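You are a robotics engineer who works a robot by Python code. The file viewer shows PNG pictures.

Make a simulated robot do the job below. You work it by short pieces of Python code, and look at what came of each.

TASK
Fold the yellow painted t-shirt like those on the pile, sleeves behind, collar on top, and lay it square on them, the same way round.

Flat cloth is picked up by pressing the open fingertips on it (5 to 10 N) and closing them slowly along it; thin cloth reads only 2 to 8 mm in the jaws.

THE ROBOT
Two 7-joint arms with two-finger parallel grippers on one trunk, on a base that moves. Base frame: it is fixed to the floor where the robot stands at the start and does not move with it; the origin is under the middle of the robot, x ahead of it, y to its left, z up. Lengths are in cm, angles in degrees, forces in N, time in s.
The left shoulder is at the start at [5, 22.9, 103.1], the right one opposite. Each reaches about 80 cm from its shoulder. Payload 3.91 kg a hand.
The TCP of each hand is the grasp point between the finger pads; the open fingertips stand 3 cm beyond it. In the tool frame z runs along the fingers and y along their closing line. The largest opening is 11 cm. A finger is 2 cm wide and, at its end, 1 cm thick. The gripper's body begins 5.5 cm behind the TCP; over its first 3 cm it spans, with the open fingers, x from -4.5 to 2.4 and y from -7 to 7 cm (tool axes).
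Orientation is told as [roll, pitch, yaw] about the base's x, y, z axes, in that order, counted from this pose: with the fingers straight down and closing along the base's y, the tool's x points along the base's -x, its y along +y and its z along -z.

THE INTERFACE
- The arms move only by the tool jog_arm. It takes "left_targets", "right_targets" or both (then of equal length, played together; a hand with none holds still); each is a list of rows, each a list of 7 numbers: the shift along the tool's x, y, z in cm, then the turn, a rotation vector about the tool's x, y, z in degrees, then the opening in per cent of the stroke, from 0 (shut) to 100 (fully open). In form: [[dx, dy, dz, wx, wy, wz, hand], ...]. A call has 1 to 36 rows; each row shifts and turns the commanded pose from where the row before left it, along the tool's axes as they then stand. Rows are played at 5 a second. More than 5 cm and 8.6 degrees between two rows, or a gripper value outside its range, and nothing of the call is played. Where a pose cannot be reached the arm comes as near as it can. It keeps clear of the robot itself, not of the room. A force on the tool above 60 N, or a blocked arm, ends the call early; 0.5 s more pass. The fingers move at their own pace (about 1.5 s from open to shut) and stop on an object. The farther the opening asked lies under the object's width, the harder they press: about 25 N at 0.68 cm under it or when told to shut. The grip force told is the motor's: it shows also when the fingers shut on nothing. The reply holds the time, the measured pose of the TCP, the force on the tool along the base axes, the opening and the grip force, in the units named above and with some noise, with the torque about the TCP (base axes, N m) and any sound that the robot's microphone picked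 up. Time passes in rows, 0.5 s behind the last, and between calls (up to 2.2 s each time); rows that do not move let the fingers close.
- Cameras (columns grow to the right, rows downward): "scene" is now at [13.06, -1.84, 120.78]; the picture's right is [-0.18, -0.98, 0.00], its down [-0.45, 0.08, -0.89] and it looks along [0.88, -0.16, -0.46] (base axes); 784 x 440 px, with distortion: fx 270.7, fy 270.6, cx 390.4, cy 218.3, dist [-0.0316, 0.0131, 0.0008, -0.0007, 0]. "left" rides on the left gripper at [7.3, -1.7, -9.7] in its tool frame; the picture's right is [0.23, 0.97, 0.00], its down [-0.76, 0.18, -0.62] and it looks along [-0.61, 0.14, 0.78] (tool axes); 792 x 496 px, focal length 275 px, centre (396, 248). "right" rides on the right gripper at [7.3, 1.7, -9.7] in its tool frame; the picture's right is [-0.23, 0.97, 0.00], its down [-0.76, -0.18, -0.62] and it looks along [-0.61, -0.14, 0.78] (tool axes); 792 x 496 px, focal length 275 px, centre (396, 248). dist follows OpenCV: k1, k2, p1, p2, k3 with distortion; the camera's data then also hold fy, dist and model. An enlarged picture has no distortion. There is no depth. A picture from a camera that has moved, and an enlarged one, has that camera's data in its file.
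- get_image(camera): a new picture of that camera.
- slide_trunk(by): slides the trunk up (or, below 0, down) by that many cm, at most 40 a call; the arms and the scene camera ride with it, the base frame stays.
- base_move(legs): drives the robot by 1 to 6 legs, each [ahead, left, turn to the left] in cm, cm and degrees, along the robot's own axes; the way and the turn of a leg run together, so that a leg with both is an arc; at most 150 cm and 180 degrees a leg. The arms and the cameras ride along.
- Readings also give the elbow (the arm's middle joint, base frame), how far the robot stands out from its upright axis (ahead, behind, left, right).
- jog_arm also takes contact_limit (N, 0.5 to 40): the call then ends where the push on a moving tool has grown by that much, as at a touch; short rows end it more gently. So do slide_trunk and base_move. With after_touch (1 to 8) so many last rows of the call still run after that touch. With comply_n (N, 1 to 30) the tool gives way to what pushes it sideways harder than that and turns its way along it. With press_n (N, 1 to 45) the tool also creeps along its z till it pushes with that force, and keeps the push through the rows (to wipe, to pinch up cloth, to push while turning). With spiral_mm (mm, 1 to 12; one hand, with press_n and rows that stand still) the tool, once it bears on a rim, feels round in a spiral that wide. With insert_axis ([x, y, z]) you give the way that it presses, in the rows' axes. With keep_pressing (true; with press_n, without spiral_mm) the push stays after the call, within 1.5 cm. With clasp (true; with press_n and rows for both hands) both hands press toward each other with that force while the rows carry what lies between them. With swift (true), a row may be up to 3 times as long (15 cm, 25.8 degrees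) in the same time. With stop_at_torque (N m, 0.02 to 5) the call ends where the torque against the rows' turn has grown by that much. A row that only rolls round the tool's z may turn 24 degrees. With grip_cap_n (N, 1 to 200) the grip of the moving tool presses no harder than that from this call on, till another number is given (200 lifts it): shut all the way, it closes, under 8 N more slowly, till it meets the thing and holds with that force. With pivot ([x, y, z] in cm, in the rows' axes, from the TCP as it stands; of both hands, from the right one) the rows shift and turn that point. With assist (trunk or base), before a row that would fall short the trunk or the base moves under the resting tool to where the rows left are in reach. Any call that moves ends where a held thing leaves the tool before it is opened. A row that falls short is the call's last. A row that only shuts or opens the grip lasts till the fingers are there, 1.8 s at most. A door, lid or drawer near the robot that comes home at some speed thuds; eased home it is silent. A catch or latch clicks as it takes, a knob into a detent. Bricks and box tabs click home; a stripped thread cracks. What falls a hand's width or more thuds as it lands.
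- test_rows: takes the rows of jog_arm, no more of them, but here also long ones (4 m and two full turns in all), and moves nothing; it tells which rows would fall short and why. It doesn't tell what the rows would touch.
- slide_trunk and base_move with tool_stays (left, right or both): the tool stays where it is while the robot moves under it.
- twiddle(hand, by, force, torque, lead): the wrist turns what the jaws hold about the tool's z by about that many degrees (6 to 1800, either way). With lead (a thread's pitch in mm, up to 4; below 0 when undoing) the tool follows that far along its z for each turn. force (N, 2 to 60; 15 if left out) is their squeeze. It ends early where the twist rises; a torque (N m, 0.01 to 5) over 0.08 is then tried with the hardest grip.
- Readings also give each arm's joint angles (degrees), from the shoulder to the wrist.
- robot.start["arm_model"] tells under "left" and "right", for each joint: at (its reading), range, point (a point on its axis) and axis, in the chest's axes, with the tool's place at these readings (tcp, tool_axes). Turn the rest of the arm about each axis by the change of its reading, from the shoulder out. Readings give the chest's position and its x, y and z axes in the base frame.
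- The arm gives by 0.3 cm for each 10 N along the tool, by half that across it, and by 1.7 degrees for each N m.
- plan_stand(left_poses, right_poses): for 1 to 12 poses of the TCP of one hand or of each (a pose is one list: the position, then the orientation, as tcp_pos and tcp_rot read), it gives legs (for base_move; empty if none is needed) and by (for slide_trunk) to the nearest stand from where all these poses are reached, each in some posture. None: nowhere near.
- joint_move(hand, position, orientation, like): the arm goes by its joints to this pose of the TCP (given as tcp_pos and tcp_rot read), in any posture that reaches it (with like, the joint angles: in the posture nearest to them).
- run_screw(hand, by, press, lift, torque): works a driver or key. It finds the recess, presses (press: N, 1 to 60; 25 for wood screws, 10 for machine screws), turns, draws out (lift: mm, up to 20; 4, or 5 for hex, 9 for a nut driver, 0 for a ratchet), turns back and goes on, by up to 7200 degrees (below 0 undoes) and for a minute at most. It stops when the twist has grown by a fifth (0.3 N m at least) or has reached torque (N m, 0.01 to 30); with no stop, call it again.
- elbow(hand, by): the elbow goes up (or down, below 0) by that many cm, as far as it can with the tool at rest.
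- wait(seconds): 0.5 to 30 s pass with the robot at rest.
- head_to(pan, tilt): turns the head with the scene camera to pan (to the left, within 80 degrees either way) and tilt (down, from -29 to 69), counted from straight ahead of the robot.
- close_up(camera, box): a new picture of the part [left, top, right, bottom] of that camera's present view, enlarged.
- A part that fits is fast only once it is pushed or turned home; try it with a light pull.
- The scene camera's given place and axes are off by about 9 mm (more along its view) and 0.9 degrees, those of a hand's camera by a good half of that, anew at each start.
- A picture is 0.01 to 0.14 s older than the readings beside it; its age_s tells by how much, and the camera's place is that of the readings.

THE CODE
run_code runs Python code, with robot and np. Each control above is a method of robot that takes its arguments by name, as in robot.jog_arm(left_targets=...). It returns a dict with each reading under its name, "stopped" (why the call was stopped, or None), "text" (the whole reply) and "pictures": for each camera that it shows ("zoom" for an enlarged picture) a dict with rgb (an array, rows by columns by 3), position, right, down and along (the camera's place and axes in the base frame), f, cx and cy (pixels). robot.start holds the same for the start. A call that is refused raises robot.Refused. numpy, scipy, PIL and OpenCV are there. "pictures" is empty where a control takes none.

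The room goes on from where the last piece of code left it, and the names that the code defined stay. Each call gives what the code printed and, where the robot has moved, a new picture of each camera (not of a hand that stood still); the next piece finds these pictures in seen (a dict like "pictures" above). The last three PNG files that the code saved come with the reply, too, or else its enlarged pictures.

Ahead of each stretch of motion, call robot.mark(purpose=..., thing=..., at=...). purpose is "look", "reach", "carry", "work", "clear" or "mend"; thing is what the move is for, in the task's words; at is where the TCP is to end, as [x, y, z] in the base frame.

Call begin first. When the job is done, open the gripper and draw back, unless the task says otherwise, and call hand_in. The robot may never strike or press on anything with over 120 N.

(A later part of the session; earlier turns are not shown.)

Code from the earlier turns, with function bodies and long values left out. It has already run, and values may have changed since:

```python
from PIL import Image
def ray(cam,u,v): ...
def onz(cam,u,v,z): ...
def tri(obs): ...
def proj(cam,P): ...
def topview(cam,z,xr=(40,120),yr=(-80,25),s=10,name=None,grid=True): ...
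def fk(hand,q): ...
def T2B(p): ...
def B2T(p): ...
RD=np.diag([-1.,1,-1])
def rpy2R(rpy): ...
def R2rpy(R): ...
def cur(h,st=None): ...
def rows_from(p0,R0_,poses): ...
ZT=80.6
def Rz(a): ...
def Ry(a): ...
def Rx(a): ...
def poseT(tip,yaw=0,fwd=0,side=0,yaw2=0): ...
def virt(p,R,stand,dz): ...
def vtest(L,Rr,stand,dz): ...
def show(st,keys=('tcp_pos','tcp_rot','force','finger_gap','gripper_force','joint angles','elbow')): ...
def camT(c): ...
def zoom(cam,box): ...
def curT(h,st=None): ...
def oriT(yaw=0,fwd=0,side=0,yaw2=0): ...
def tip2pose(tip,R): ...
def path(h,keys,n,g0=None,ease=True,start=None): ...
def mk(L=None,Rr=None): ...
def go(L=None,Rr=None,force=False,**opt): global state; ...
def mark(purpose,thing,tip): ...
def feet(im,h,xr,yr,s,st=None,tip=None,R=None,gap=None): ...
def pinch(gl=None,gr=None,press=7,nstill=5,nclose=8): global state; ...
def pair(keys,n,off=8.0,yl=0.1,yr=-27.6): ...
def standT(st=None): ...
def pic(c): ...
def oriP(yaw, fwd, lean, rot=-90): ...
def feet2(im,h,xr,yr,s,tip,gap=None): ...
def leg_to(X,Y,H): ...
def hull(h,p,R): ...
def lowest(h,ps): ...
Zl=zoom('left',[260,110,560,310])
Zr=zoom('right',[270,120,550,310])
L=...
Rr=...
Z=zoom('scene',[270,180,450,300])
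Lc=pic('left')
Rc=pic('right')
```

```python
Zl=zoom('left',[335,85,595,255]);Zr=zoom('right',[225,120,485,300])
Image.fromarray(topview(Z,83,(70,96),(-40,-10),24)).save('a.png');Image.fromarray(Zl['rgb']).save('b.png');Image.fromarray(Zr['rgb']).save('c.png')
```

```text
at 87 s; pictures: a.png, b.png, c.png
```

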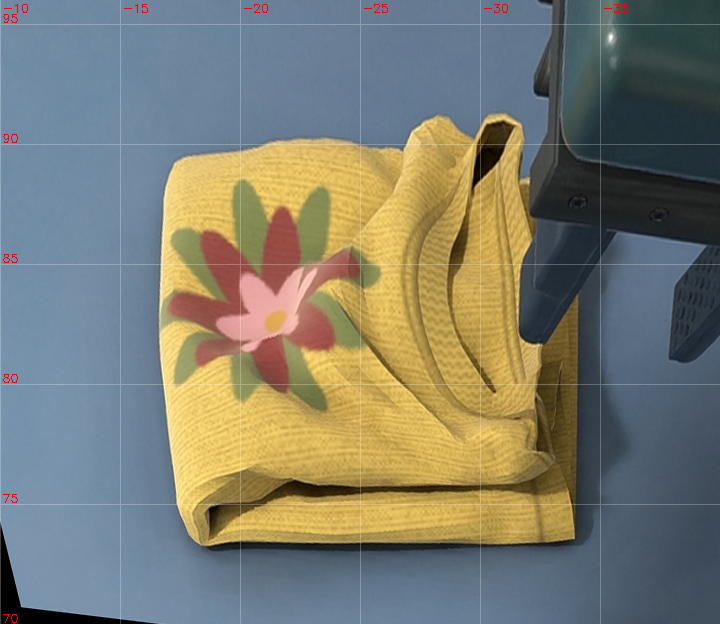

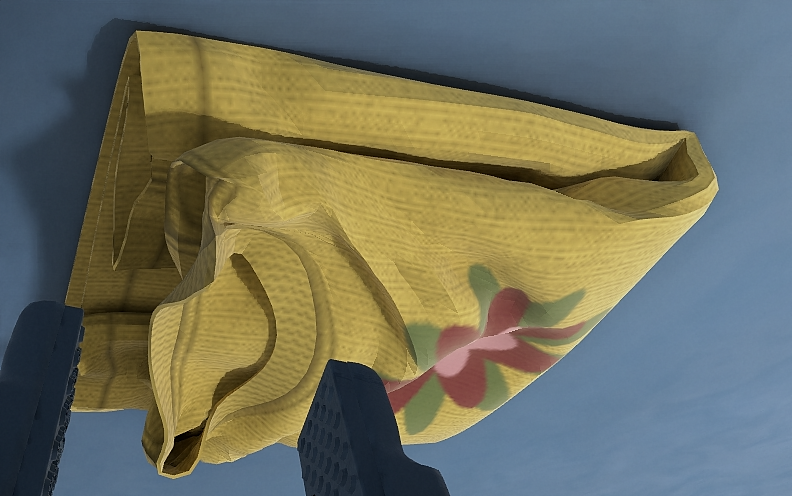

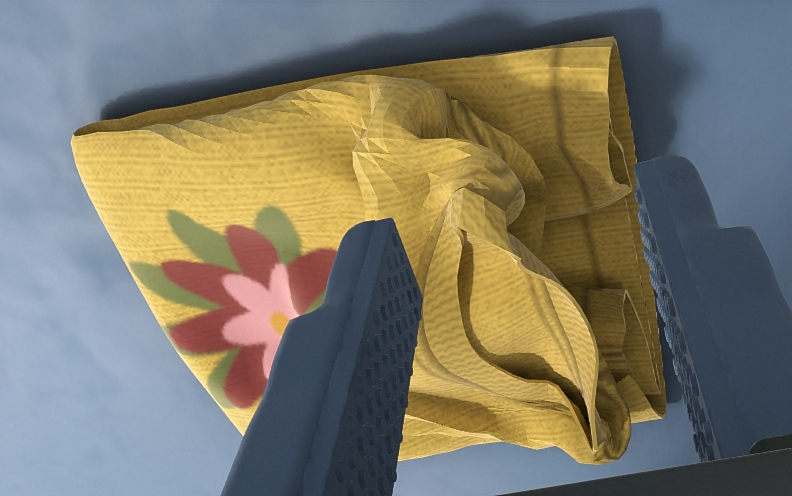

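```python
for n,obs in [('far collar tip',[(Z,455,85),(Zl,175,476),(Zr,462,188)]),('far bump',[(Z,405,93),(Zr,355,155)]),('near collar tip',[(Z,510,250),(Zl,218,222),(Zr,597,450)]),
 ('near shoulder',[(Z,530,275),(Zl,175,163),(Zr,622,455)]),('hem near',[(Z,561,330),(Zl,136,32),(Zr,664,414)]),('flower',[(Z,284,207),(Zl,452,362),(Zr,280,322)]),
 ('fold far',[(Z,208,127),(Zr,72,138)]),('fold near',[(Z,200,370),(Zl,692,132)]),('neck low',[(Z,428,165),(Zl,275,335),(Zr,462,315)])]:
    print(n,tri(obs))
print('hem far',onz(Zr,614,38,80.8).round(1),onz(Zr,614,38,81.3).round(1))
```

```text
far collar tip (array([ 88.5 , -30.5 ,  85.39]), [0.22, 0.37, 0.23])
far bump (array([ 89.46, -27.74,  84.13]), [0.14, 0.14])
near collar tip (array([ 77.22, -32.22,  84.44]), [0.17, 0.15, 0.24])
near shoulder (array([ 76.27, -33.17,  83.73]), [0.31, 0.28, 0.1])
hem near (array([ 75.2 , -34.45,  80.77]), [0.22, 0.07, 0.25])
flower (array([ 83.06, -21.45,  82.96]), [0.33, 0.57, 0.38])
fold far (array([ 90.64, -16.88,  81.62]), [0.15, 0.15])
fold near (array([ 74.58, -17.89,  81.12]), [0.06, 0.06])
neck low (array([ 83.15, -28.62,  83.71]), [0.57, 0.63, 0.29])
hem far [ 90.2 -34.8  80.8] [ 90.4 -34.9  81.3]
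at 87 s; pictures: none, as the robot has not moved
```

```python
mark('reach','the open end of the folded t-shirt',[77.5,-31.8,ZT])
L=path('left',[(0.33,[74.5,-33.6,ZT+10],oriT(60,24,9),46),(0.66,[75.3,-32.8,ZT+9],oriT(120,27,6),52),(1,[77.5,-31.8,ZT+5.5],oriT(180,28,4),56)],25,g0=40)
Rr=path('right',[(0.66,[89.8,-32,ZT+8.5],oriT(-180,-3,5),60),(1,[88.6,-31.5,ZT+6],oriT(-180,-3,4),68)],25,g0=40)
go(L,Rr)
Lc=pic('left');Rc=pic('right')
xr=(70,96);yr=(-42,-14)
ims=[]
for c,z in ((Lc,82.8),(Rc,82.8),(Rc,81)):
    im=topview(c,z,xr,yr,20)
    for h in ('left','right'): feet(im,h,xr,yr,20)
    ims.append(im)
Image.fromarray(np.hstack(ims)).save('a.png')
```

```text
left 25 max step 0.66 8.11
right 25 max step 0.44 0.26
t 92.5 stopped None base [32.16, -29.56, -12.1] chest [32.34, -29.84, 103.18] out [65.0, 30.0, 31.0, 30.0]
left tipT [ 77.48 -31.81  86.02] elbowT [ 69.3  -6.6 119. ] {'tcp_pos': [72.8, -38.91, 88.67], 'tcp_rot': [-4.1, 27.8, 174.6], 'force': [0.1, 0.2, 0.1], 'finger_gap': 6.12, 'gripper_force': 0.1, 'joint angles': [122.1, 5.6, -114.8, 110.8, -92.2, 72.5, 110.4]}
right tipT [ 88.67 -31.51  86.58] elbowT [ 67.5 -53.4 109.1] {'tcp_pos': [85.5, -39.8, 89.57], 'tcp_rot': [-4.3, -2.7, 174.8], 'force': [0.1, -0.2, -0.5], 'finger_gap': 7.52, 'gripper_force': 0.1, 'joint angles': [101.7, 3.1, -100.8, 57.4, -69.8, 86.6, 45.8]}
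["left joints allow a turn about the tool's z of: [280.0, -60.0]", "right joints allow a turn about the tool's z of: [130.0, -220.0]"]
at 93 s; pictures: scene, right, left, a.png
```

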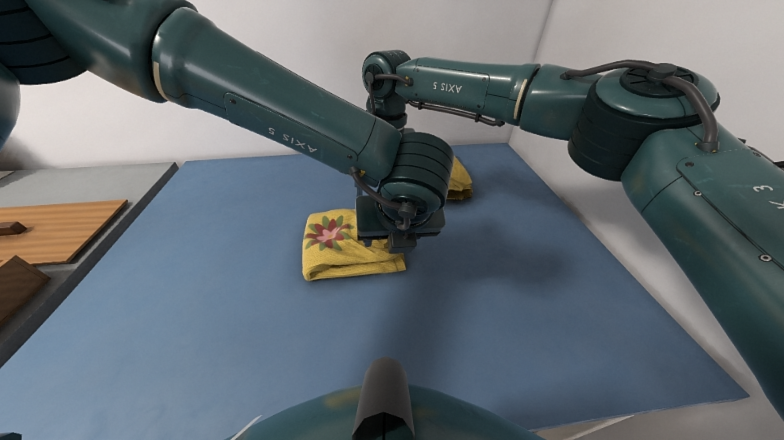

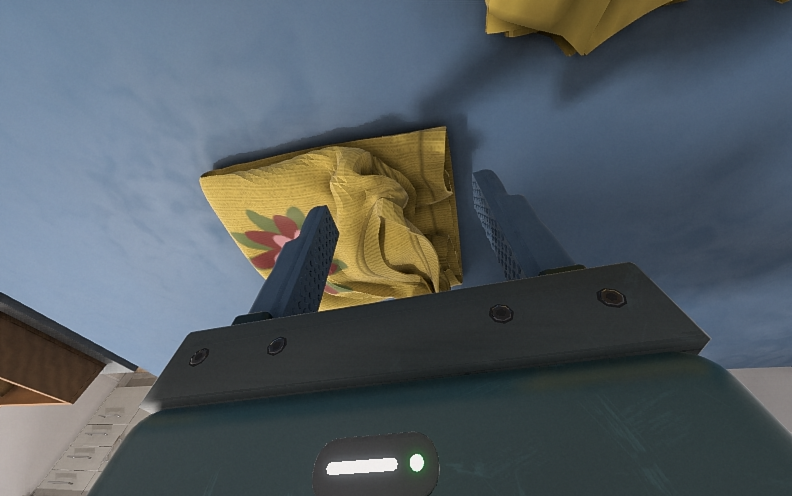

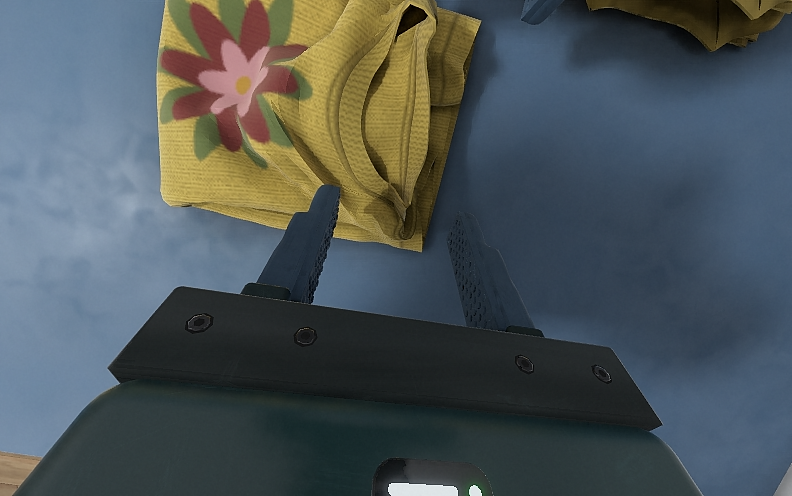

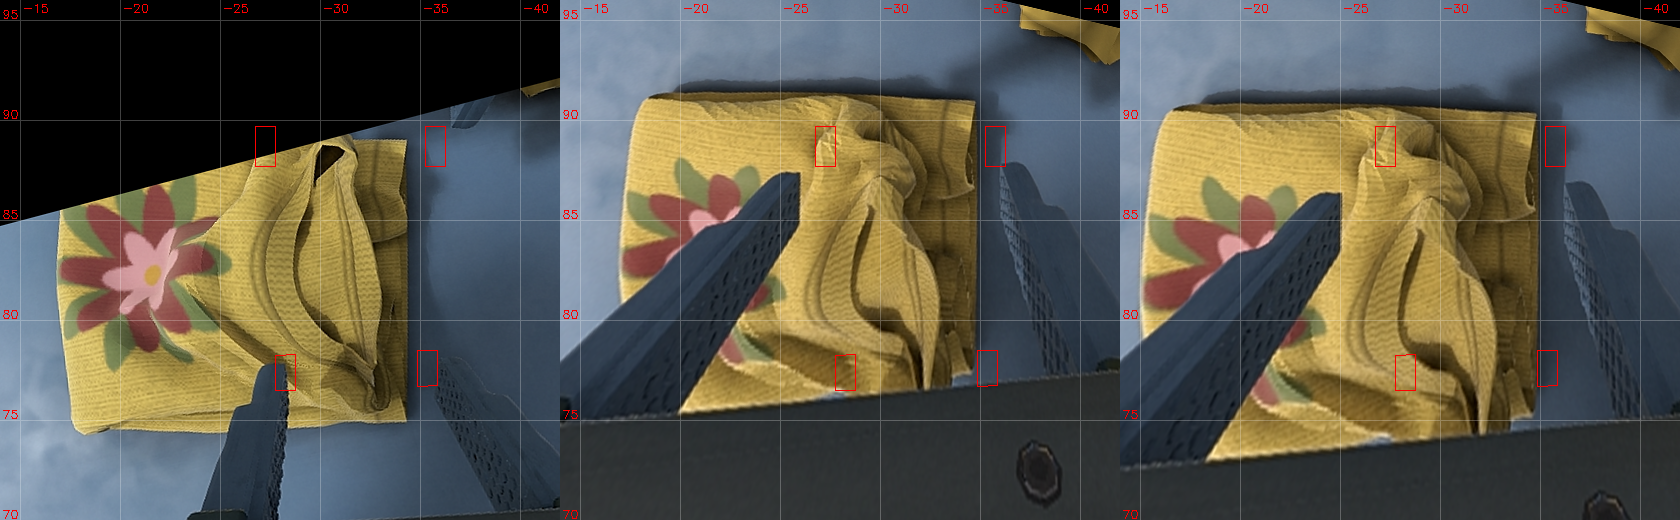

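```python
L=path('left',[(0.5,[77.3,-31.8,ZT+1.3],oriT(180,28,4),56),(1,[77.3,-31.8,ZT+1.15],oriT(180,28,4),56)],12,g0=56,ease=False)
Rr=path('right',[(0.3,[88.5,-30.5,ZT+3.2],oriT(-180,-3,4),88),(0.5,[88.5,-30.5,ZT+1.5],oriT(-180,-3,4),88),(0.85,[88.5,-31.8,ZT+1.2],oriT(-180,-3,4),64),(1,[88.5,-31.8,ZT+0.9],oriT(-180,-3,4),64)],12,g0=68,ease=False)
if go(L,Rr):
    Za=zoom('left',[140,0,560,270]);Zb_=zoom('right',[180,90,560,320])
```

```text
left 12 max step 1.01 0.04
right 12 max step 0.91 0.12
t 95.2 stopped None base [32.16, -29.56, -12.1] chest [32.34, -29.83, 103.18] out [65.0, 30.0, 30.0, 30.0]
left tipT [ 77.36 -31.78  81.78] elbowT [ 70.4  -7.8 116.8] {'tcp_pos': [72.68, -38.87, 84.42], 'tcp_rot': [-4.1, 27.9, 174.5], 'force': [0.6, 0.0, 0.3], 'finger_gap': 6.12, 'gripper_force': 0.1, 'joint angles': [117.7, 3.4, -118.5, 111.2, -98.0, 70.3, 115.0]}
right tipT [ 88.5  -31.79  81.52] elbowT [ 67.9 -53.7 106.6] {'tcp_pos': [85.33, -40.05, 84.51], 'tcp_rot': [-3.9, -3.2, 174.5], 'force': [-0.1, 0.2, -0.1], 'finger_gap': 7.06, 'gripper_force': 0.4, 'joint angles': [97.2, 3.5, -103.0, 58.6, -72.2, 82.5, 46.3]}
["left joints allow a turn about the tool's z of: [280.0, -60.0]", "right joints allow a turn about the tool's z of: [130.0, -220.0]"]
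at 95 s; pictures: scene, right, left, 158_zoom.png, 159_zoom.png
```

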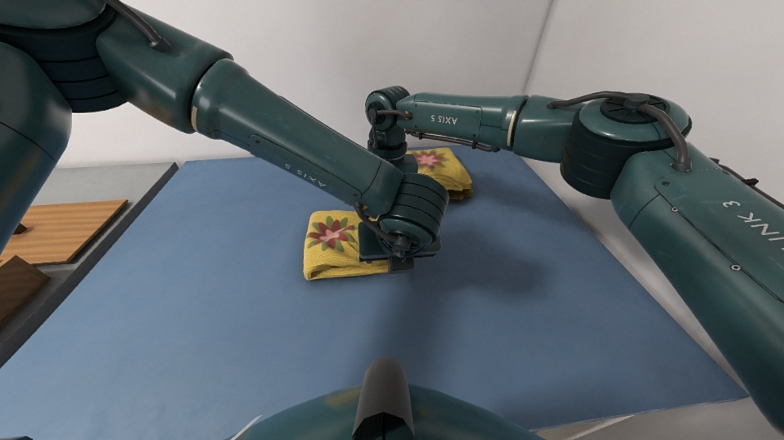

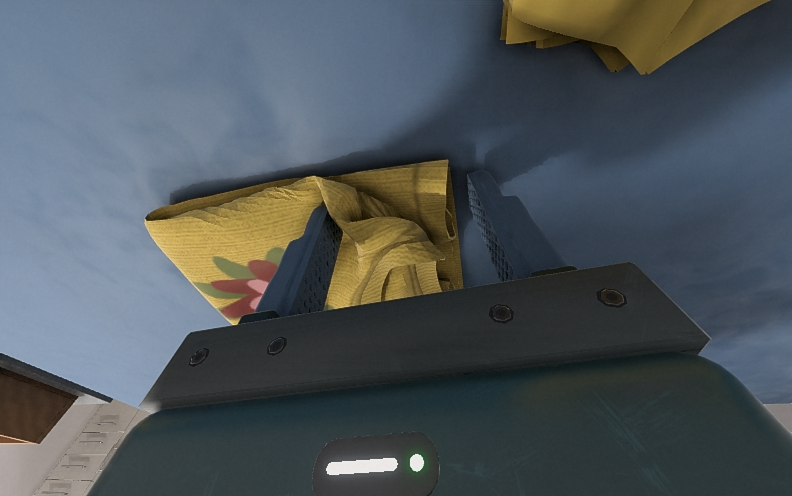

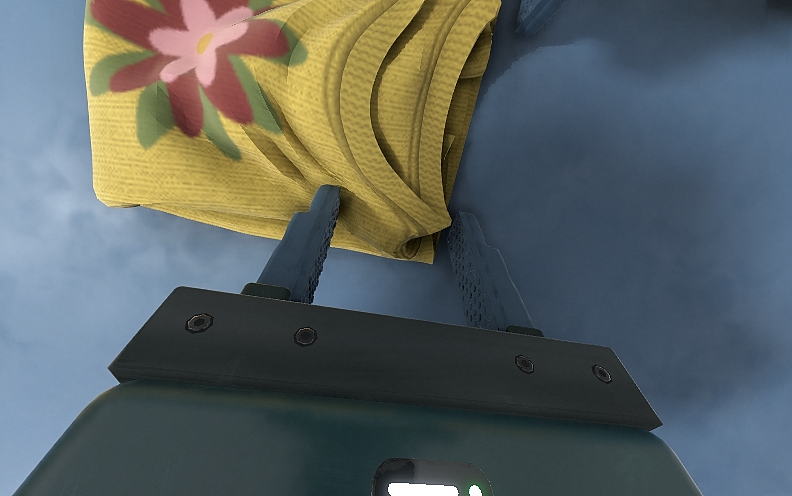

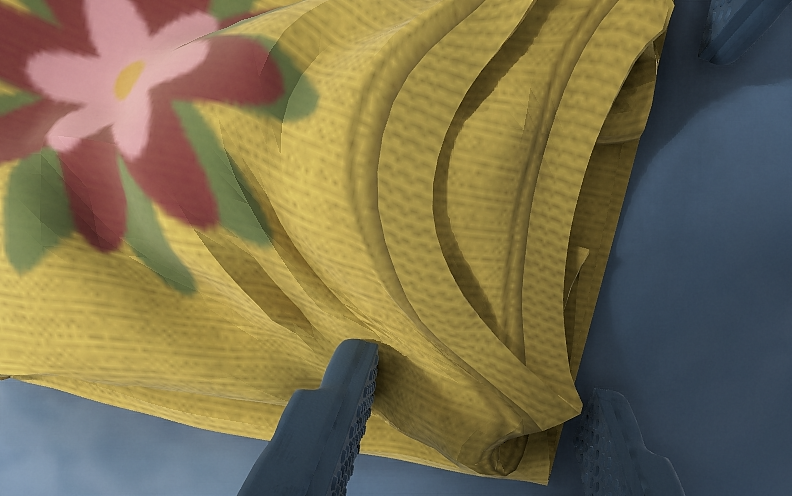

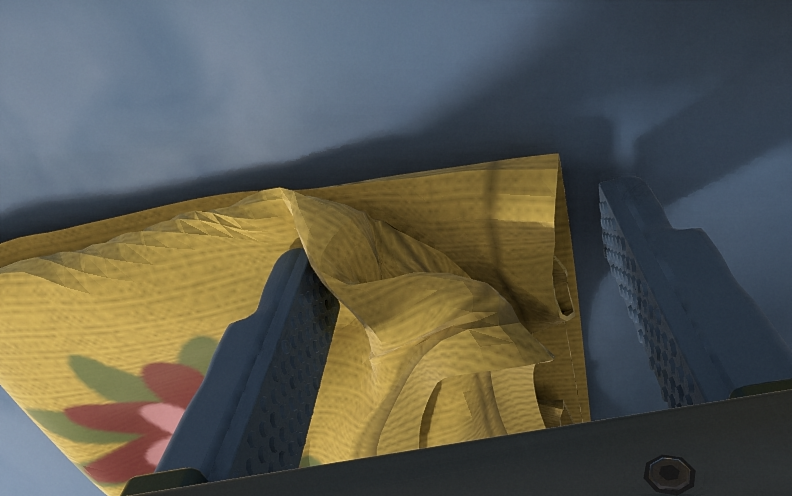

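```python
pinch(56,64,press=8,nstill=5,nclose=11)
zoom('left',[250,80,550,290]);zoom('right',[250,100,550,290])
```

```text
t 101.5 stopped None base [32.16, -29.56, -12.1] chest [32.21, -29.79, 103.19] out [65.0, 30.0, 30.0, 30.0]
left tipT [ 77.83 -31.66  81.23] elbowT [ 70.6  -7.7 116.3] {'tcp_pos': [73.15, -38.78, 83.87], 'tcp_rot': [-3.8, 28.2, 174.8], 'force': [0.4, 1.0, 9.7], 'finger_gap': 0.99, 'gripper_force': 22.8, 'joint angles': [116.7, 3.6, -119.2, 110.6, -99.4, 69.8, 115.2]}
right tipT [ 88.37 -31.57  80.79] elbowT [ 68.  -53.6 106.1] {'tcp_pos': [85.23, -39.83, 83.78], 'tcp_rot': [-4.1, -3.4, 174.7], 'force': [-1.6, 1.0, 7.4], 'finger_gap': 0.9, 'gripper_force': 23.7, 'joint angles': [96.3, 3.2, -103.2, 58.3, -72.5, 81.9, 46.1]}
["left joints allow a turn about the tool's z of: [280.0, -60.0]", "right joints allow a turn about the tool's z of: [130.0, -220.0]"]
at 102 s; pictures: scene, right, left, 162_zoom.png, 163_zoom.png
```

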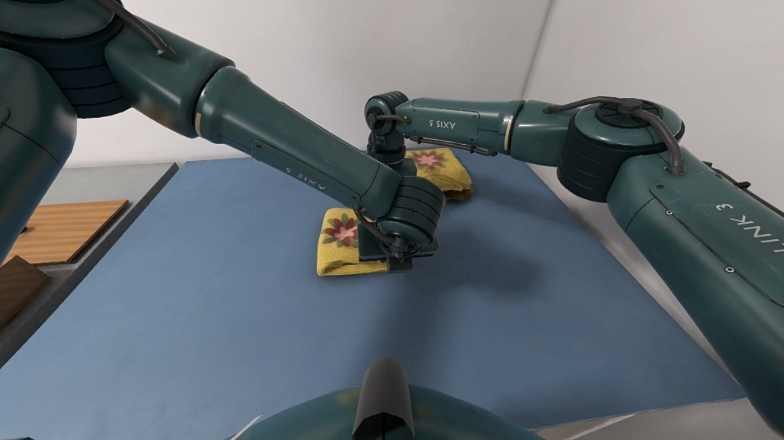

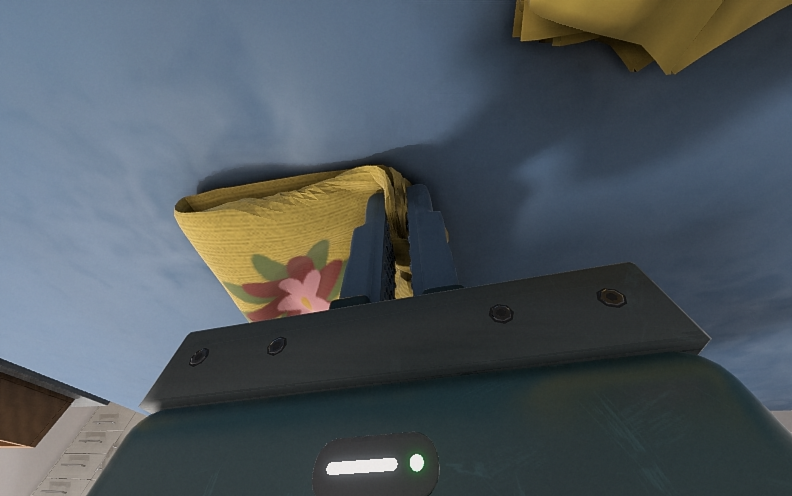

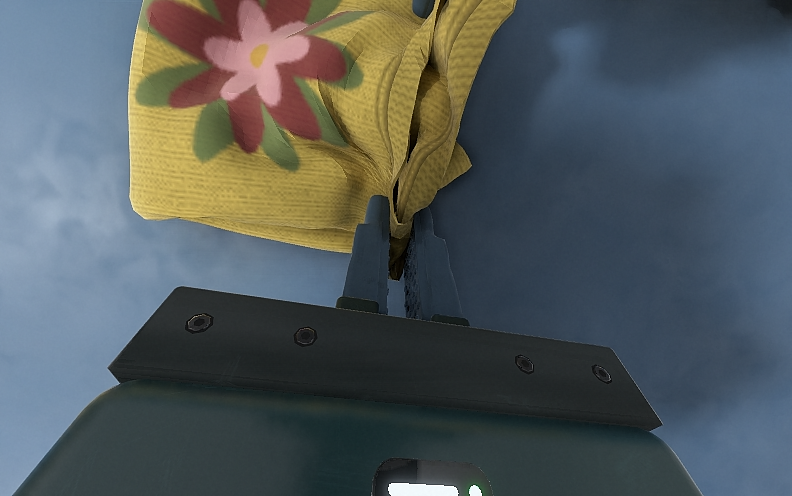

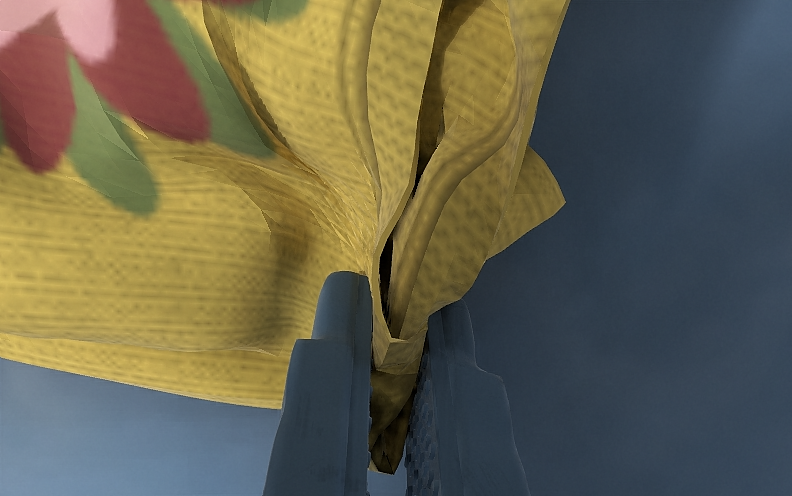

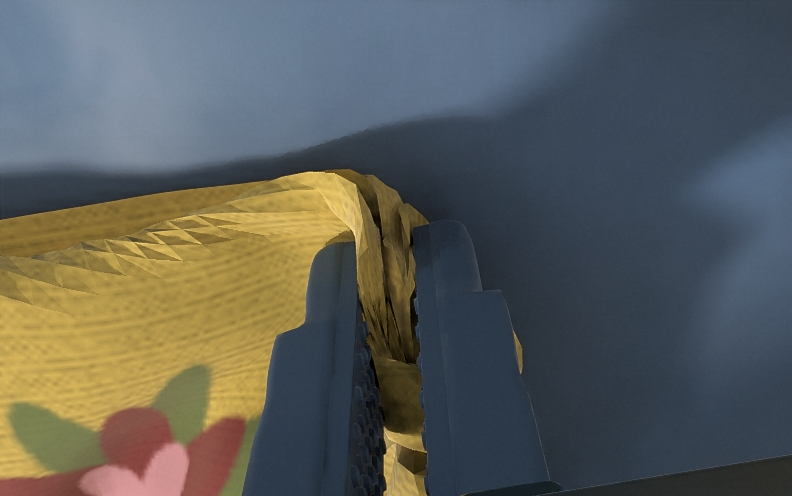

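```python
def carry_pose(c,rot,fw,h,ll=28,lr=-3,half=5.35):
    d=Rz(rot)@np.array([half,0,0]);c=np.array([*c,ZT+h])
    def o(yaw,lean): return Rz(rot)@Rx(fw)@Ry(-lean)@Rz(yaw)@RD
    return (c-d+np.array([0,0,0.3]),o(180,ll)),(c+d,o(-180,lr))
def carry(keys,n,gl=0,gr=0,**kw):
    kl=[];kr=[]
    for u,c,rot,fw,h in keys:
        a,b=carry_pose(c,rot,fw,h,**kw);kl.append((u,*a,gl));kr.append((u,*b,gr))
    return path('left',kl,n),path('right',kr,n)
mark('carry','the folded t-shirt',[101,-44.6,ZT+4.5])
L,Rr=carry([(0.5,(83.1,-31),0,7,4.5),(1,(83.5,-30.5),-3,12,10)],8)
go(L,Rr)
Z=zoom('scene',[270,150,480,300])
```

```text
left 8 max step 1.88 2.04
right 8 max step 1.87 2.04
t 103.9 stopped None base [32.16, -29.56, -12.1] chest [32.32, -29.82, 103.17] out [65.0, 30.0, 31.0, 31.0]
left tipT [ 78.25 -30.25  90.61] elbowT [ 68.2  -5.8 120.8] {'tcp_pos': [73.66, -37.69, 93.21], 'tcp_rot': [-13.6, 27.1, 165.2], 'force': [0.3, -0.1, 0.2], 'finger_gap': 0.94, 'gripper_force': 21.7, 'joint angles': [125.9, 6.8, -111.6, 108.1, -86.3, 80.2, 96.5]}
right tipT [ 88.8  -30.88  90.2 ] elbowT [ 67.1 -55.1 109.8] {'tcp_pos': [85.62, -39.57, 93.13], 'tcp_rot': [-11.7, -2.7, 172.3], 'force': [-0.3, -0.1, -0.8], 'finger_gap': 0.85, 'gripper_force': 22.4, 'joint angles': [102.8, 6.4, -96.1, 58.6, -66.9, 86.0, 47.5]}
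["left joints allow a turn about the tool's z of: [260.0, -80.0]", "right joints allow a turn about the tool's z of: [130.0, -220.0]"]
at 104 s; pictures: scene, right, left, 167_zoom.png
```

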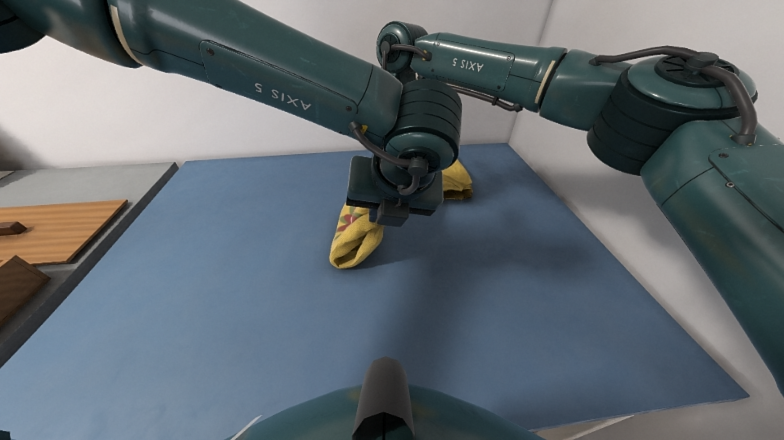

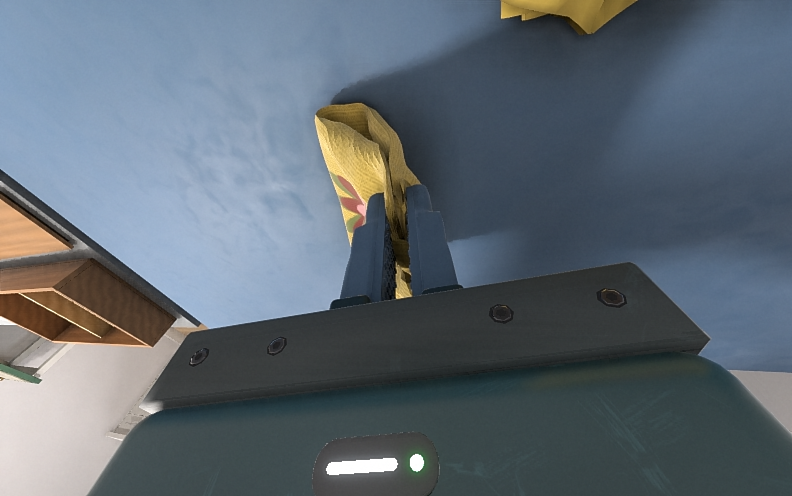

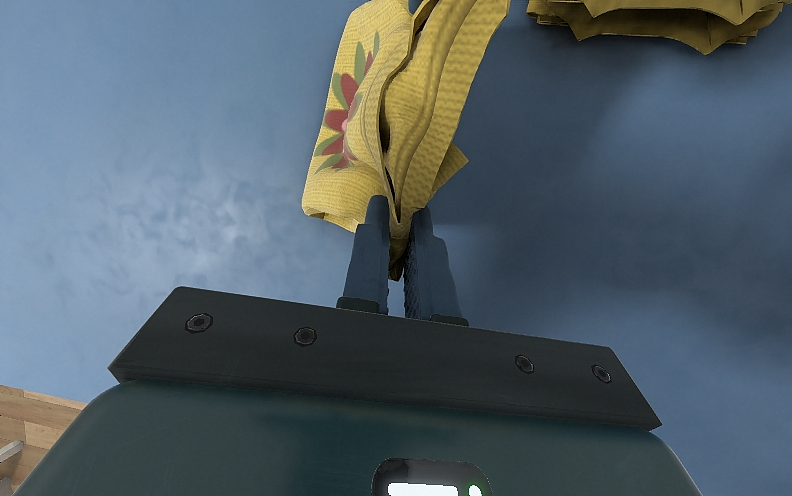

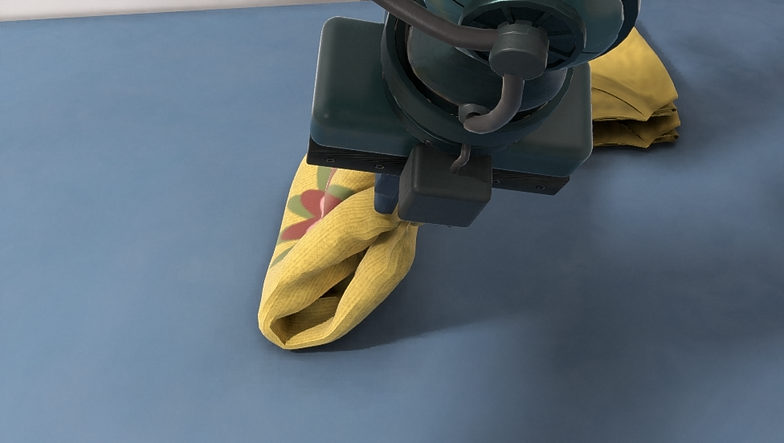

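```python
L,Rr=carry([(0.28,(86,-32),-15,17,17.5),(0.65,(95,-39.5),-55,28,19.5),(1,(104.5,-44.6),-90,38,18.5)],20)
go(L,Rr)
Z=zoom('scene',[350,80,530,220]);Lc=pic('left');Rc=pic('right')
```

```text
left 20 max step 2.2 6.35
right 20 max step 2.2 6.35
t 110.6 stopped None base [32.16, -29.56, -12.1] chest [32.32, -29.82, 103.2] out [73.0, 30.0, 31.0, 40.0]
left tipT [104.44 -39.29  99.27] elbowT [ 72.7  -6.7 111.2] {'tcp_pos': [98.87, -47.22, 101.36], 'tcp_rot': [-41.4, 21.7, 66.6], 'force': [0.2, 0.0, -0.2], 'finger_gap': 0.9, 'gripper_force': 20.2, 'joint angles': [105.4, 6.4, -97.0, 51.6, -85.0, 50.6, -44.7]}
right tipT [104.53 -50.    99.02] elbowT [ 63.4 -63.  113.6] {'tcp_pos': [97.61, -59.44, 101.38], 'tcp_rot': [-38.1, -2.6, 86.6], 'force': [0.0, 0.5, 0.1], 'finger_gap': 0.81, 'gripper_force': 21.2, 'joint angles': [111.8, 21.7, -107.0, 57.6, -83.9, 58.5, 119.6]}
["left joints allow a turn about the tool's z of: [120.0, -220.0]", "right joints allow a turn about the tool's z of: [50.0, -290.0]"]
at 111 s; pictures: scene, right, left, 171_zoom.png
```

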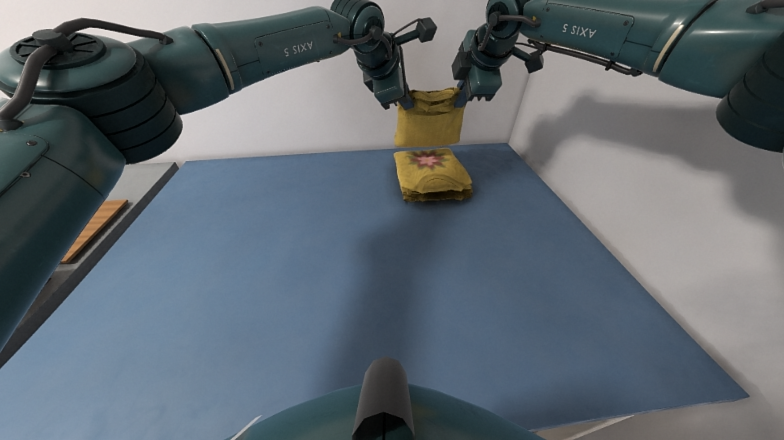

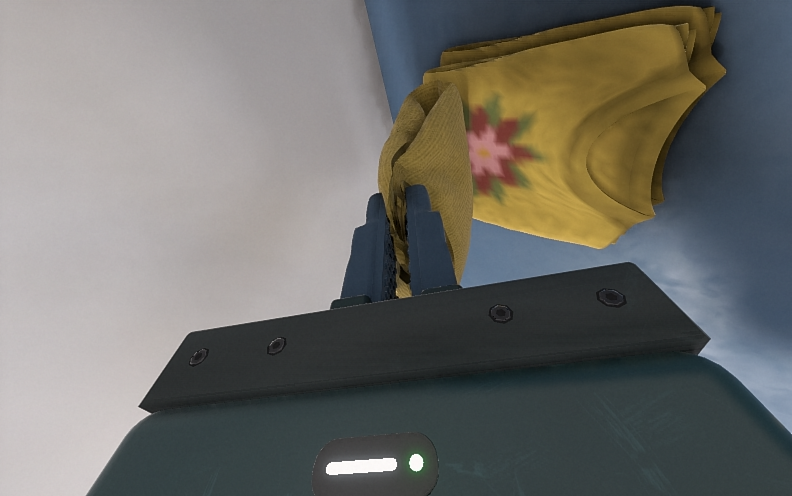

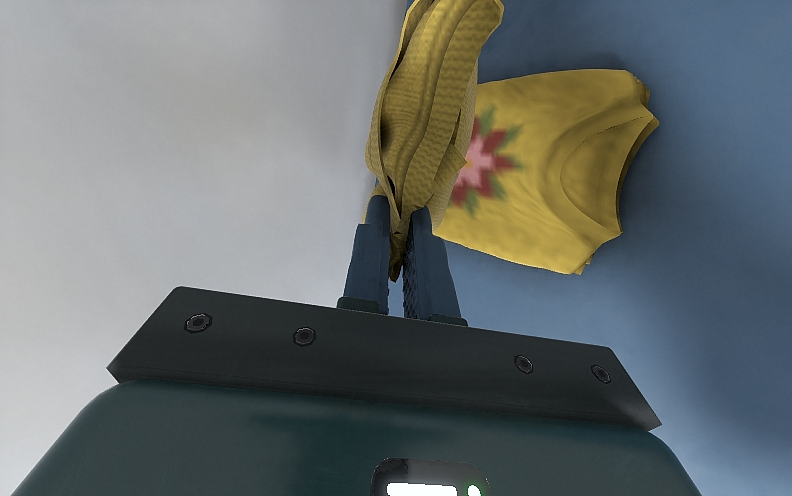

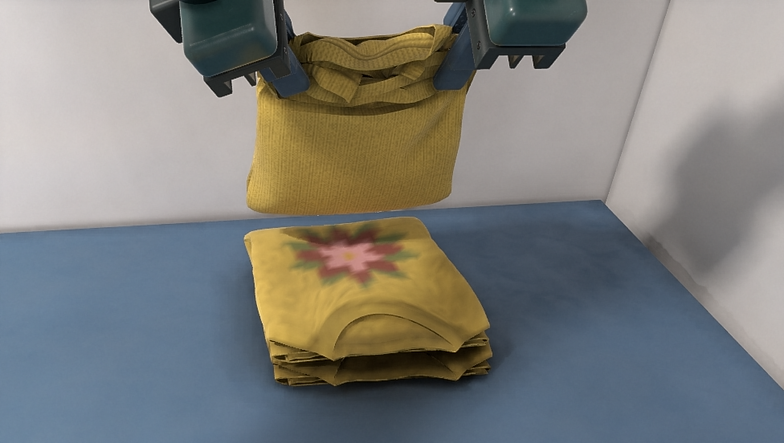

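```python
print('bottom right',tri([(Z,447,199),(Rc,440,82)]),tri([(Z,447,199),(Rc,425,85)]))
print('bottom left',tri([(Z,250,208),(Lc,363,218)]))
for X in (107,109,111):
    for uv in [(250,208),(350,213),(447,199)]:
        o,d=ray(Z,*uv);print(X,uv,(o+d*(X-o[0])/d[0]).round(1))
print('pile shoulder L',tri([(Z,270,340),(Lc,579,274),(Rc,603,248)]))
print('pile shoulder R',tri([(Z,490,325),(Lc,627,70),(Rc,674,26)]))
print('pile collar L',tri([(Z,333,361),(Lc,622,233),(Rc,655,215)]))
print('pile collar R',tri([(Z,457,352),(Lc,659,124),(Rc,706,87)]))
print('pile flower',tri([(Z,349,256),(Rc,484,153),(Lc,468,163)]))
print('pile far R',tri([(Z,414,217),(Rc,424,74)]))
Image.fromarray(zoom('right',[350,30,560,240])['rgb']).save('a.png')
```

```text
bottom right (array([108.38, -52.94,  87.11]), [0.04, 0.04]) (array([109.6 , -53.08,  86.83]), [0.46, 0.46])
bottom left (array([118.92, -37.47,  82.37]), [0.95, 0.95])
107 (250, 208) [107.  -36.7  88. ]
107 (350, 213) [107.  -44.7  87.1]
107 (447, 199) [107.  -52.4  87.8]
109 (250, 208) [109. -37.  87.]
109 (350, 213) [109.  -45.2  86. ]
109 (447, 199) [109.  -53.2  86.8]
111 (250, 208) [111.  -37.2  85.9]
111 (350, 213) [111.  -45.8  85. ]
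111 (447, 199) [111.  -54.   85.7]
pile shoulder L (array([ 95.03, -36.78,  83.68]), [0.33, 0.46, 0.43])
pile shoulder R (array([ 95.77, -53.3 ,  83.21]), [0.39, 0.08, 0.33])
pile collar L (array([ 92.82, -40.86,  83.15]), [0.31, 0.21, 0.29])
pile collar R (array([ 93.02, -49.78,  82.87]), [0.34, 0.52, 0.52])
pile flower (array([106.91, -45.08,  83.05]), [0.24, 0.21, 0.18])
pile far R (array([112.91, -52.38,  82.97]), [0.33, 0.33])
at 111 s; pictures: a.png
```

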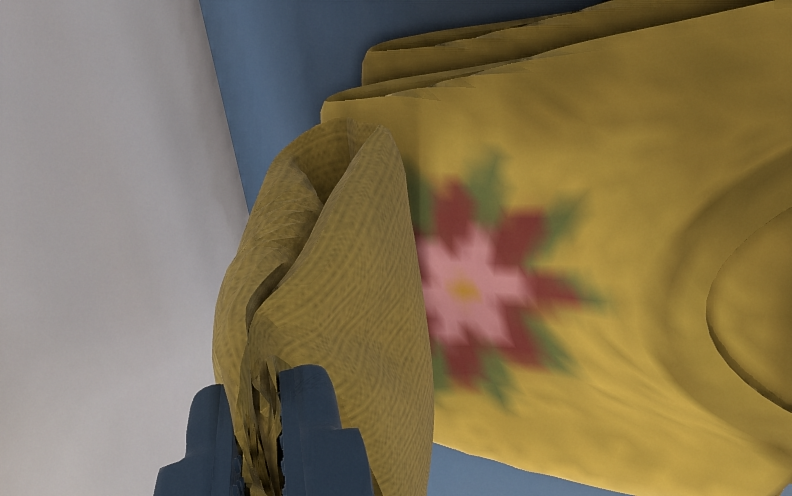

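```python
L,Rr=carry([(0.25,(107.6,-44.5),-90,42,15.6),(0.52,(104.2,-44.5),-90,35,12.2),(0.8,(101.3,-44.5),-90,26,8),(1,(100.3,-44.5),-90,20,5.0)],16)
go(L,Rr)
Z=zoom('scene',[365,115,505,215]);Lc=pic('left');Rc=pic('right')
```

```text
left 16 max step 1.41 2.36
right 16 max step 1.4 2.36
t 115.0 stopped None base [32.16, -29.56, -12.1] chest [32.3, -29.81, 103.2] out [70.0, 30.0, 31.0, 39.0]
left tipT [100.34 -39.13  85.96] elbowT [ 73.6  -6.4 105.2] {'tcp_pos': [95.53, -46.74, 88.45], 'tcp_rot': [-22.4, 26.3, 74.4], 'force': [0.4, 0.1, 1.3], 'finger_gap': 0.87, 'gripper_force': 21.0, 'joint angles': [94.0, 7.0, -96.6, 52.3, -79.2, 53.8, -44.6]}
right tipT [100.32 -49.79  85.69] elbowT [ 65.1 -62.6 108.7] {'tcp_pos': [94.24, -58.89, 88.5], 'tcp_rot': [-20.3, -2.7, 85.5], 'force': [1.3, 0.4, 2.3], 'finger_gap': 0.81, 'gripper_force': 21.2, 'joint angles': [101.8, 20.5, -108.7, 56.5, -79.7, 64.9, 118.0]}
["left joints allow a turn about the tool's z of: [120.0, -220.0]", "right joints allow a turn about the tool's z of: [50.0, -290.0]"]
at 115 s; pictures: scene, right, left, 178_zoom.png
```

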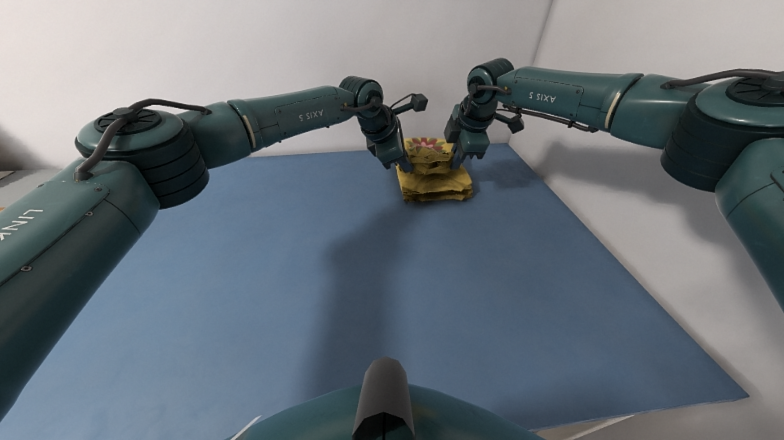

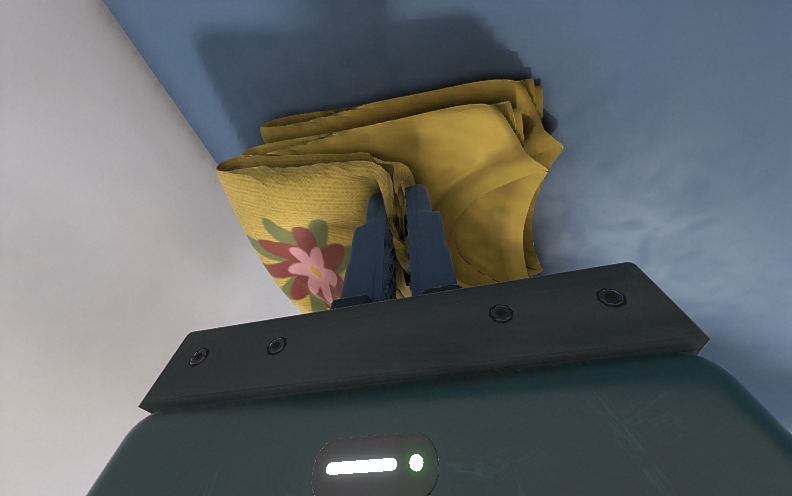

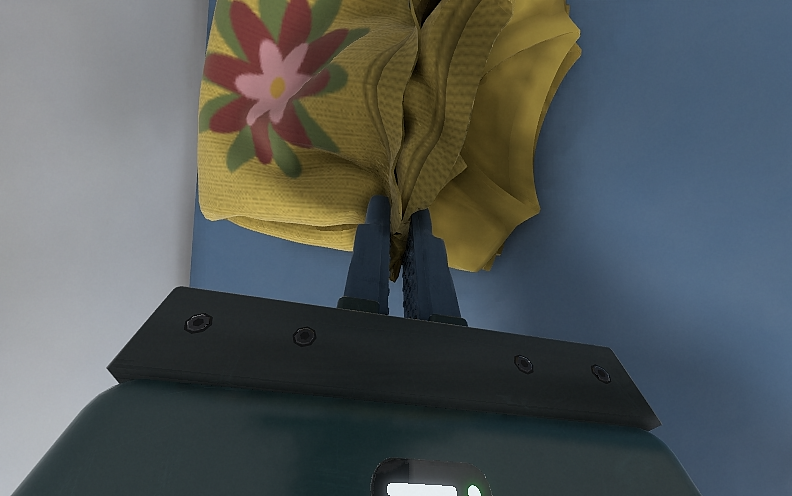

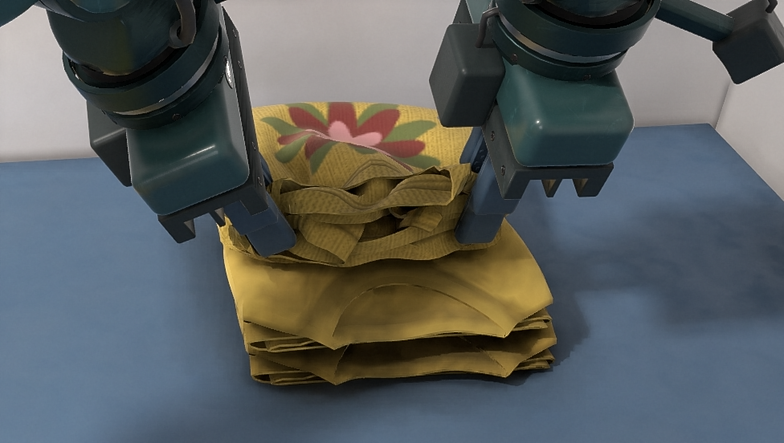

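```python
print('flower',tri([(Z,340,141),(Lc,277,87),(Rc,316,272)]))
for z in (84.5,85.5,86.5): print(z,'my far R',onz(Rc,217,168,z).round(1),'my far L',onz(Lc,203,213,z).round(1))
print('pile far R',onz(Rc,243,153,83).round(1),onz(Rc,261,126,81.2).round(1))
Image.fromarray(zoom('right',[195,70,455,260])['rgb']).save('a.png')
Image.fromarray(zoom('left',[180,110,520,300])['rgb']).save('b.png')
```

```text
flower (array([108.28, -44.23,  86.25]), [0.28, 0.18, 0.13])
84.5 my far R [113.6 -52.5  84.5] my far L [114.2 -36.1  84.5]
85.5 my far R [112.1 -52.9  85.5] my far L [113.1 -36.3  85.5]
86.5 my far R [110.5 -53.3  86.5] my far L [112.  -36.5  86.5]
pile far R [112.3 -52.7  83. ] [111.4 -53.8  81.2]
at 115 s; pictures: a.png, b.png
```

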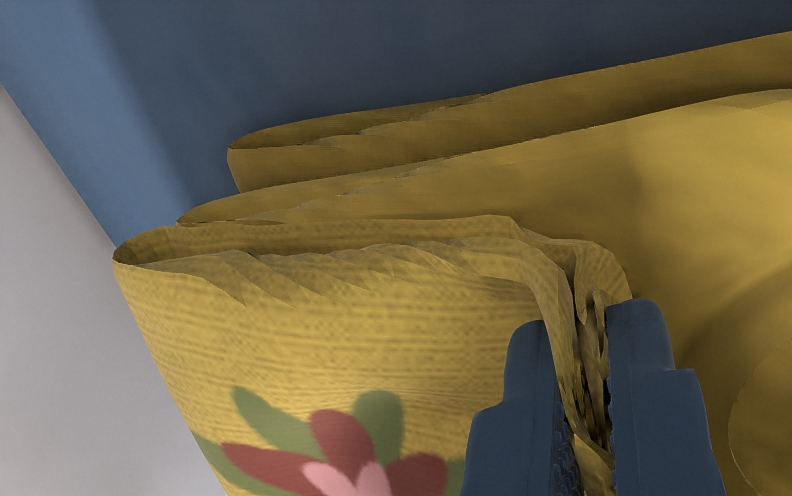

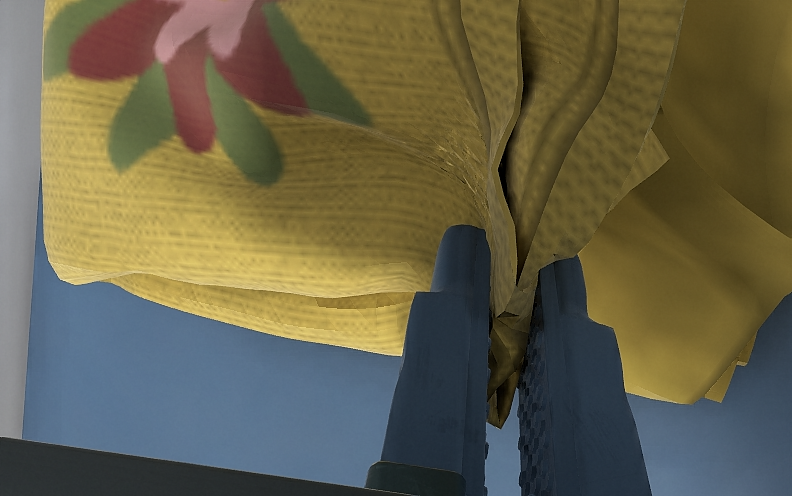

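```python
def carry2(keys,n,g0,ease=False):
    kl=[];kr=[]
    for u,c,fw,h,g in keys:
        a,b=carry_pose(c,-90,fw,h);kl.append((u,*a,g));kr.append((u,*b,g))
    return path('left',kl,n,g0=g0,ease=ease),path('right',kr,n,g0=g0,ease=ease)
L,Rr=carry2([(1,(99.2,-44.8),13,4.9,0)],4,0,True)
go(L,Rr)
mark('clear','the folded t-shirt on the pile',[96.5,-44.8,ZT+5])
L,Rr=carry2([(0.15,(99.1,-44.8),13,4.9,12),(1,(96.6,-44.8),9,5.0,58)],9,0)
go(L,Rr)
Z=zoom('scene',[365,115,505,215]);Lc=pic('left');Rc=pic('right')
```

```text
left 4 max step 0.31 2.4
right 4 max step 0.29 2.51
t 116.3 stopped None base [32.16, -29.56, -12.1] chest [32.32, -29.8, 103.2] out [70.0, 30.0, 30.0, 37.0]
left tipT [ 99.17 -39.5   85.76] elbowT [ 73.4  -7.9 104.8] {'tcp_pos': [94.63, -47.03, 88.34], 'tcp_rot': [-14.7, 27.2, 77.9], 'force': [1.7, 0.1, 2.1], 'finger_gap': 0.87, 'gripper_force': 19.9, 'joint angles': [93.3, 4.2, -94.2, 46.2, -74.3, 60.4, -47.4]}
right tipT [ 99.21 -50.16  85.47] elbowT [ 65.9 -60.8 108.2] {'tcp_pos': [93.48, -59.21, 88.39], 'tcp_rot': [-12.7, -3.0, 85.5], 'force': [0.5, -0.1, 1.5], 'finger_gap': 0.78, 'gripper_force': 21.8, 'joint angles': [100.6, 17.0, -107.3, 47.9, -74.9, 73.6, 111.8]}
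["left joints allow a turn about the tool's z of: [120.0, -230.0]", "right joints allow a turn about the tool's z of: [60.0, -280.0]"]
left 9 max step 0.51 0.52
right 9 max step 0.48 0.52
t 118.7 stopped None base [32.16, -29.56, -12.1] chest [32.32, -29.82, 103.2] out [68.0, 30.0, 31.0, 39.0]
left tipT [ 96.64 -39.41  85.83] elbowT [ 73.5  -6.7 105.2] {'tcp_pos': [92.3, -46.74, 88.45], 'tcp_rot': [-10.2, 27.4, 80.1], 'force': [0.5, 0.1, 0.3], 'finger_gap': 6.37, 'gripper_force': 0.4, 'joint angles': [93.9, 6.6, -94.1, 52.0, -73.3, 62.5, -42.8]}
right tipT [ 96.56 -50.27  85.56] elbowT [ 65.1 -62.5 108.8] {'tcp_pos': [91.01, -59.09, 88.52], 'tcp_rot': [-9.2, -3.0, 85.3], 'force': [0.2, -0.1, -0.2], 'finger_gap': 6.35, 'gripper_force': 0.1, 'joint angles': [102.0, 20.3, -107.6, 54.6, -74.1, 76.3, 114.9]}
["left joints allow a turn about the tool's z of: [130.0, -230.0]", "right joints allow a turn about the tool's z of: [60.0, -280.0]"]
at 119 s; pictures: scene, right, left, 188_zoom.png
```

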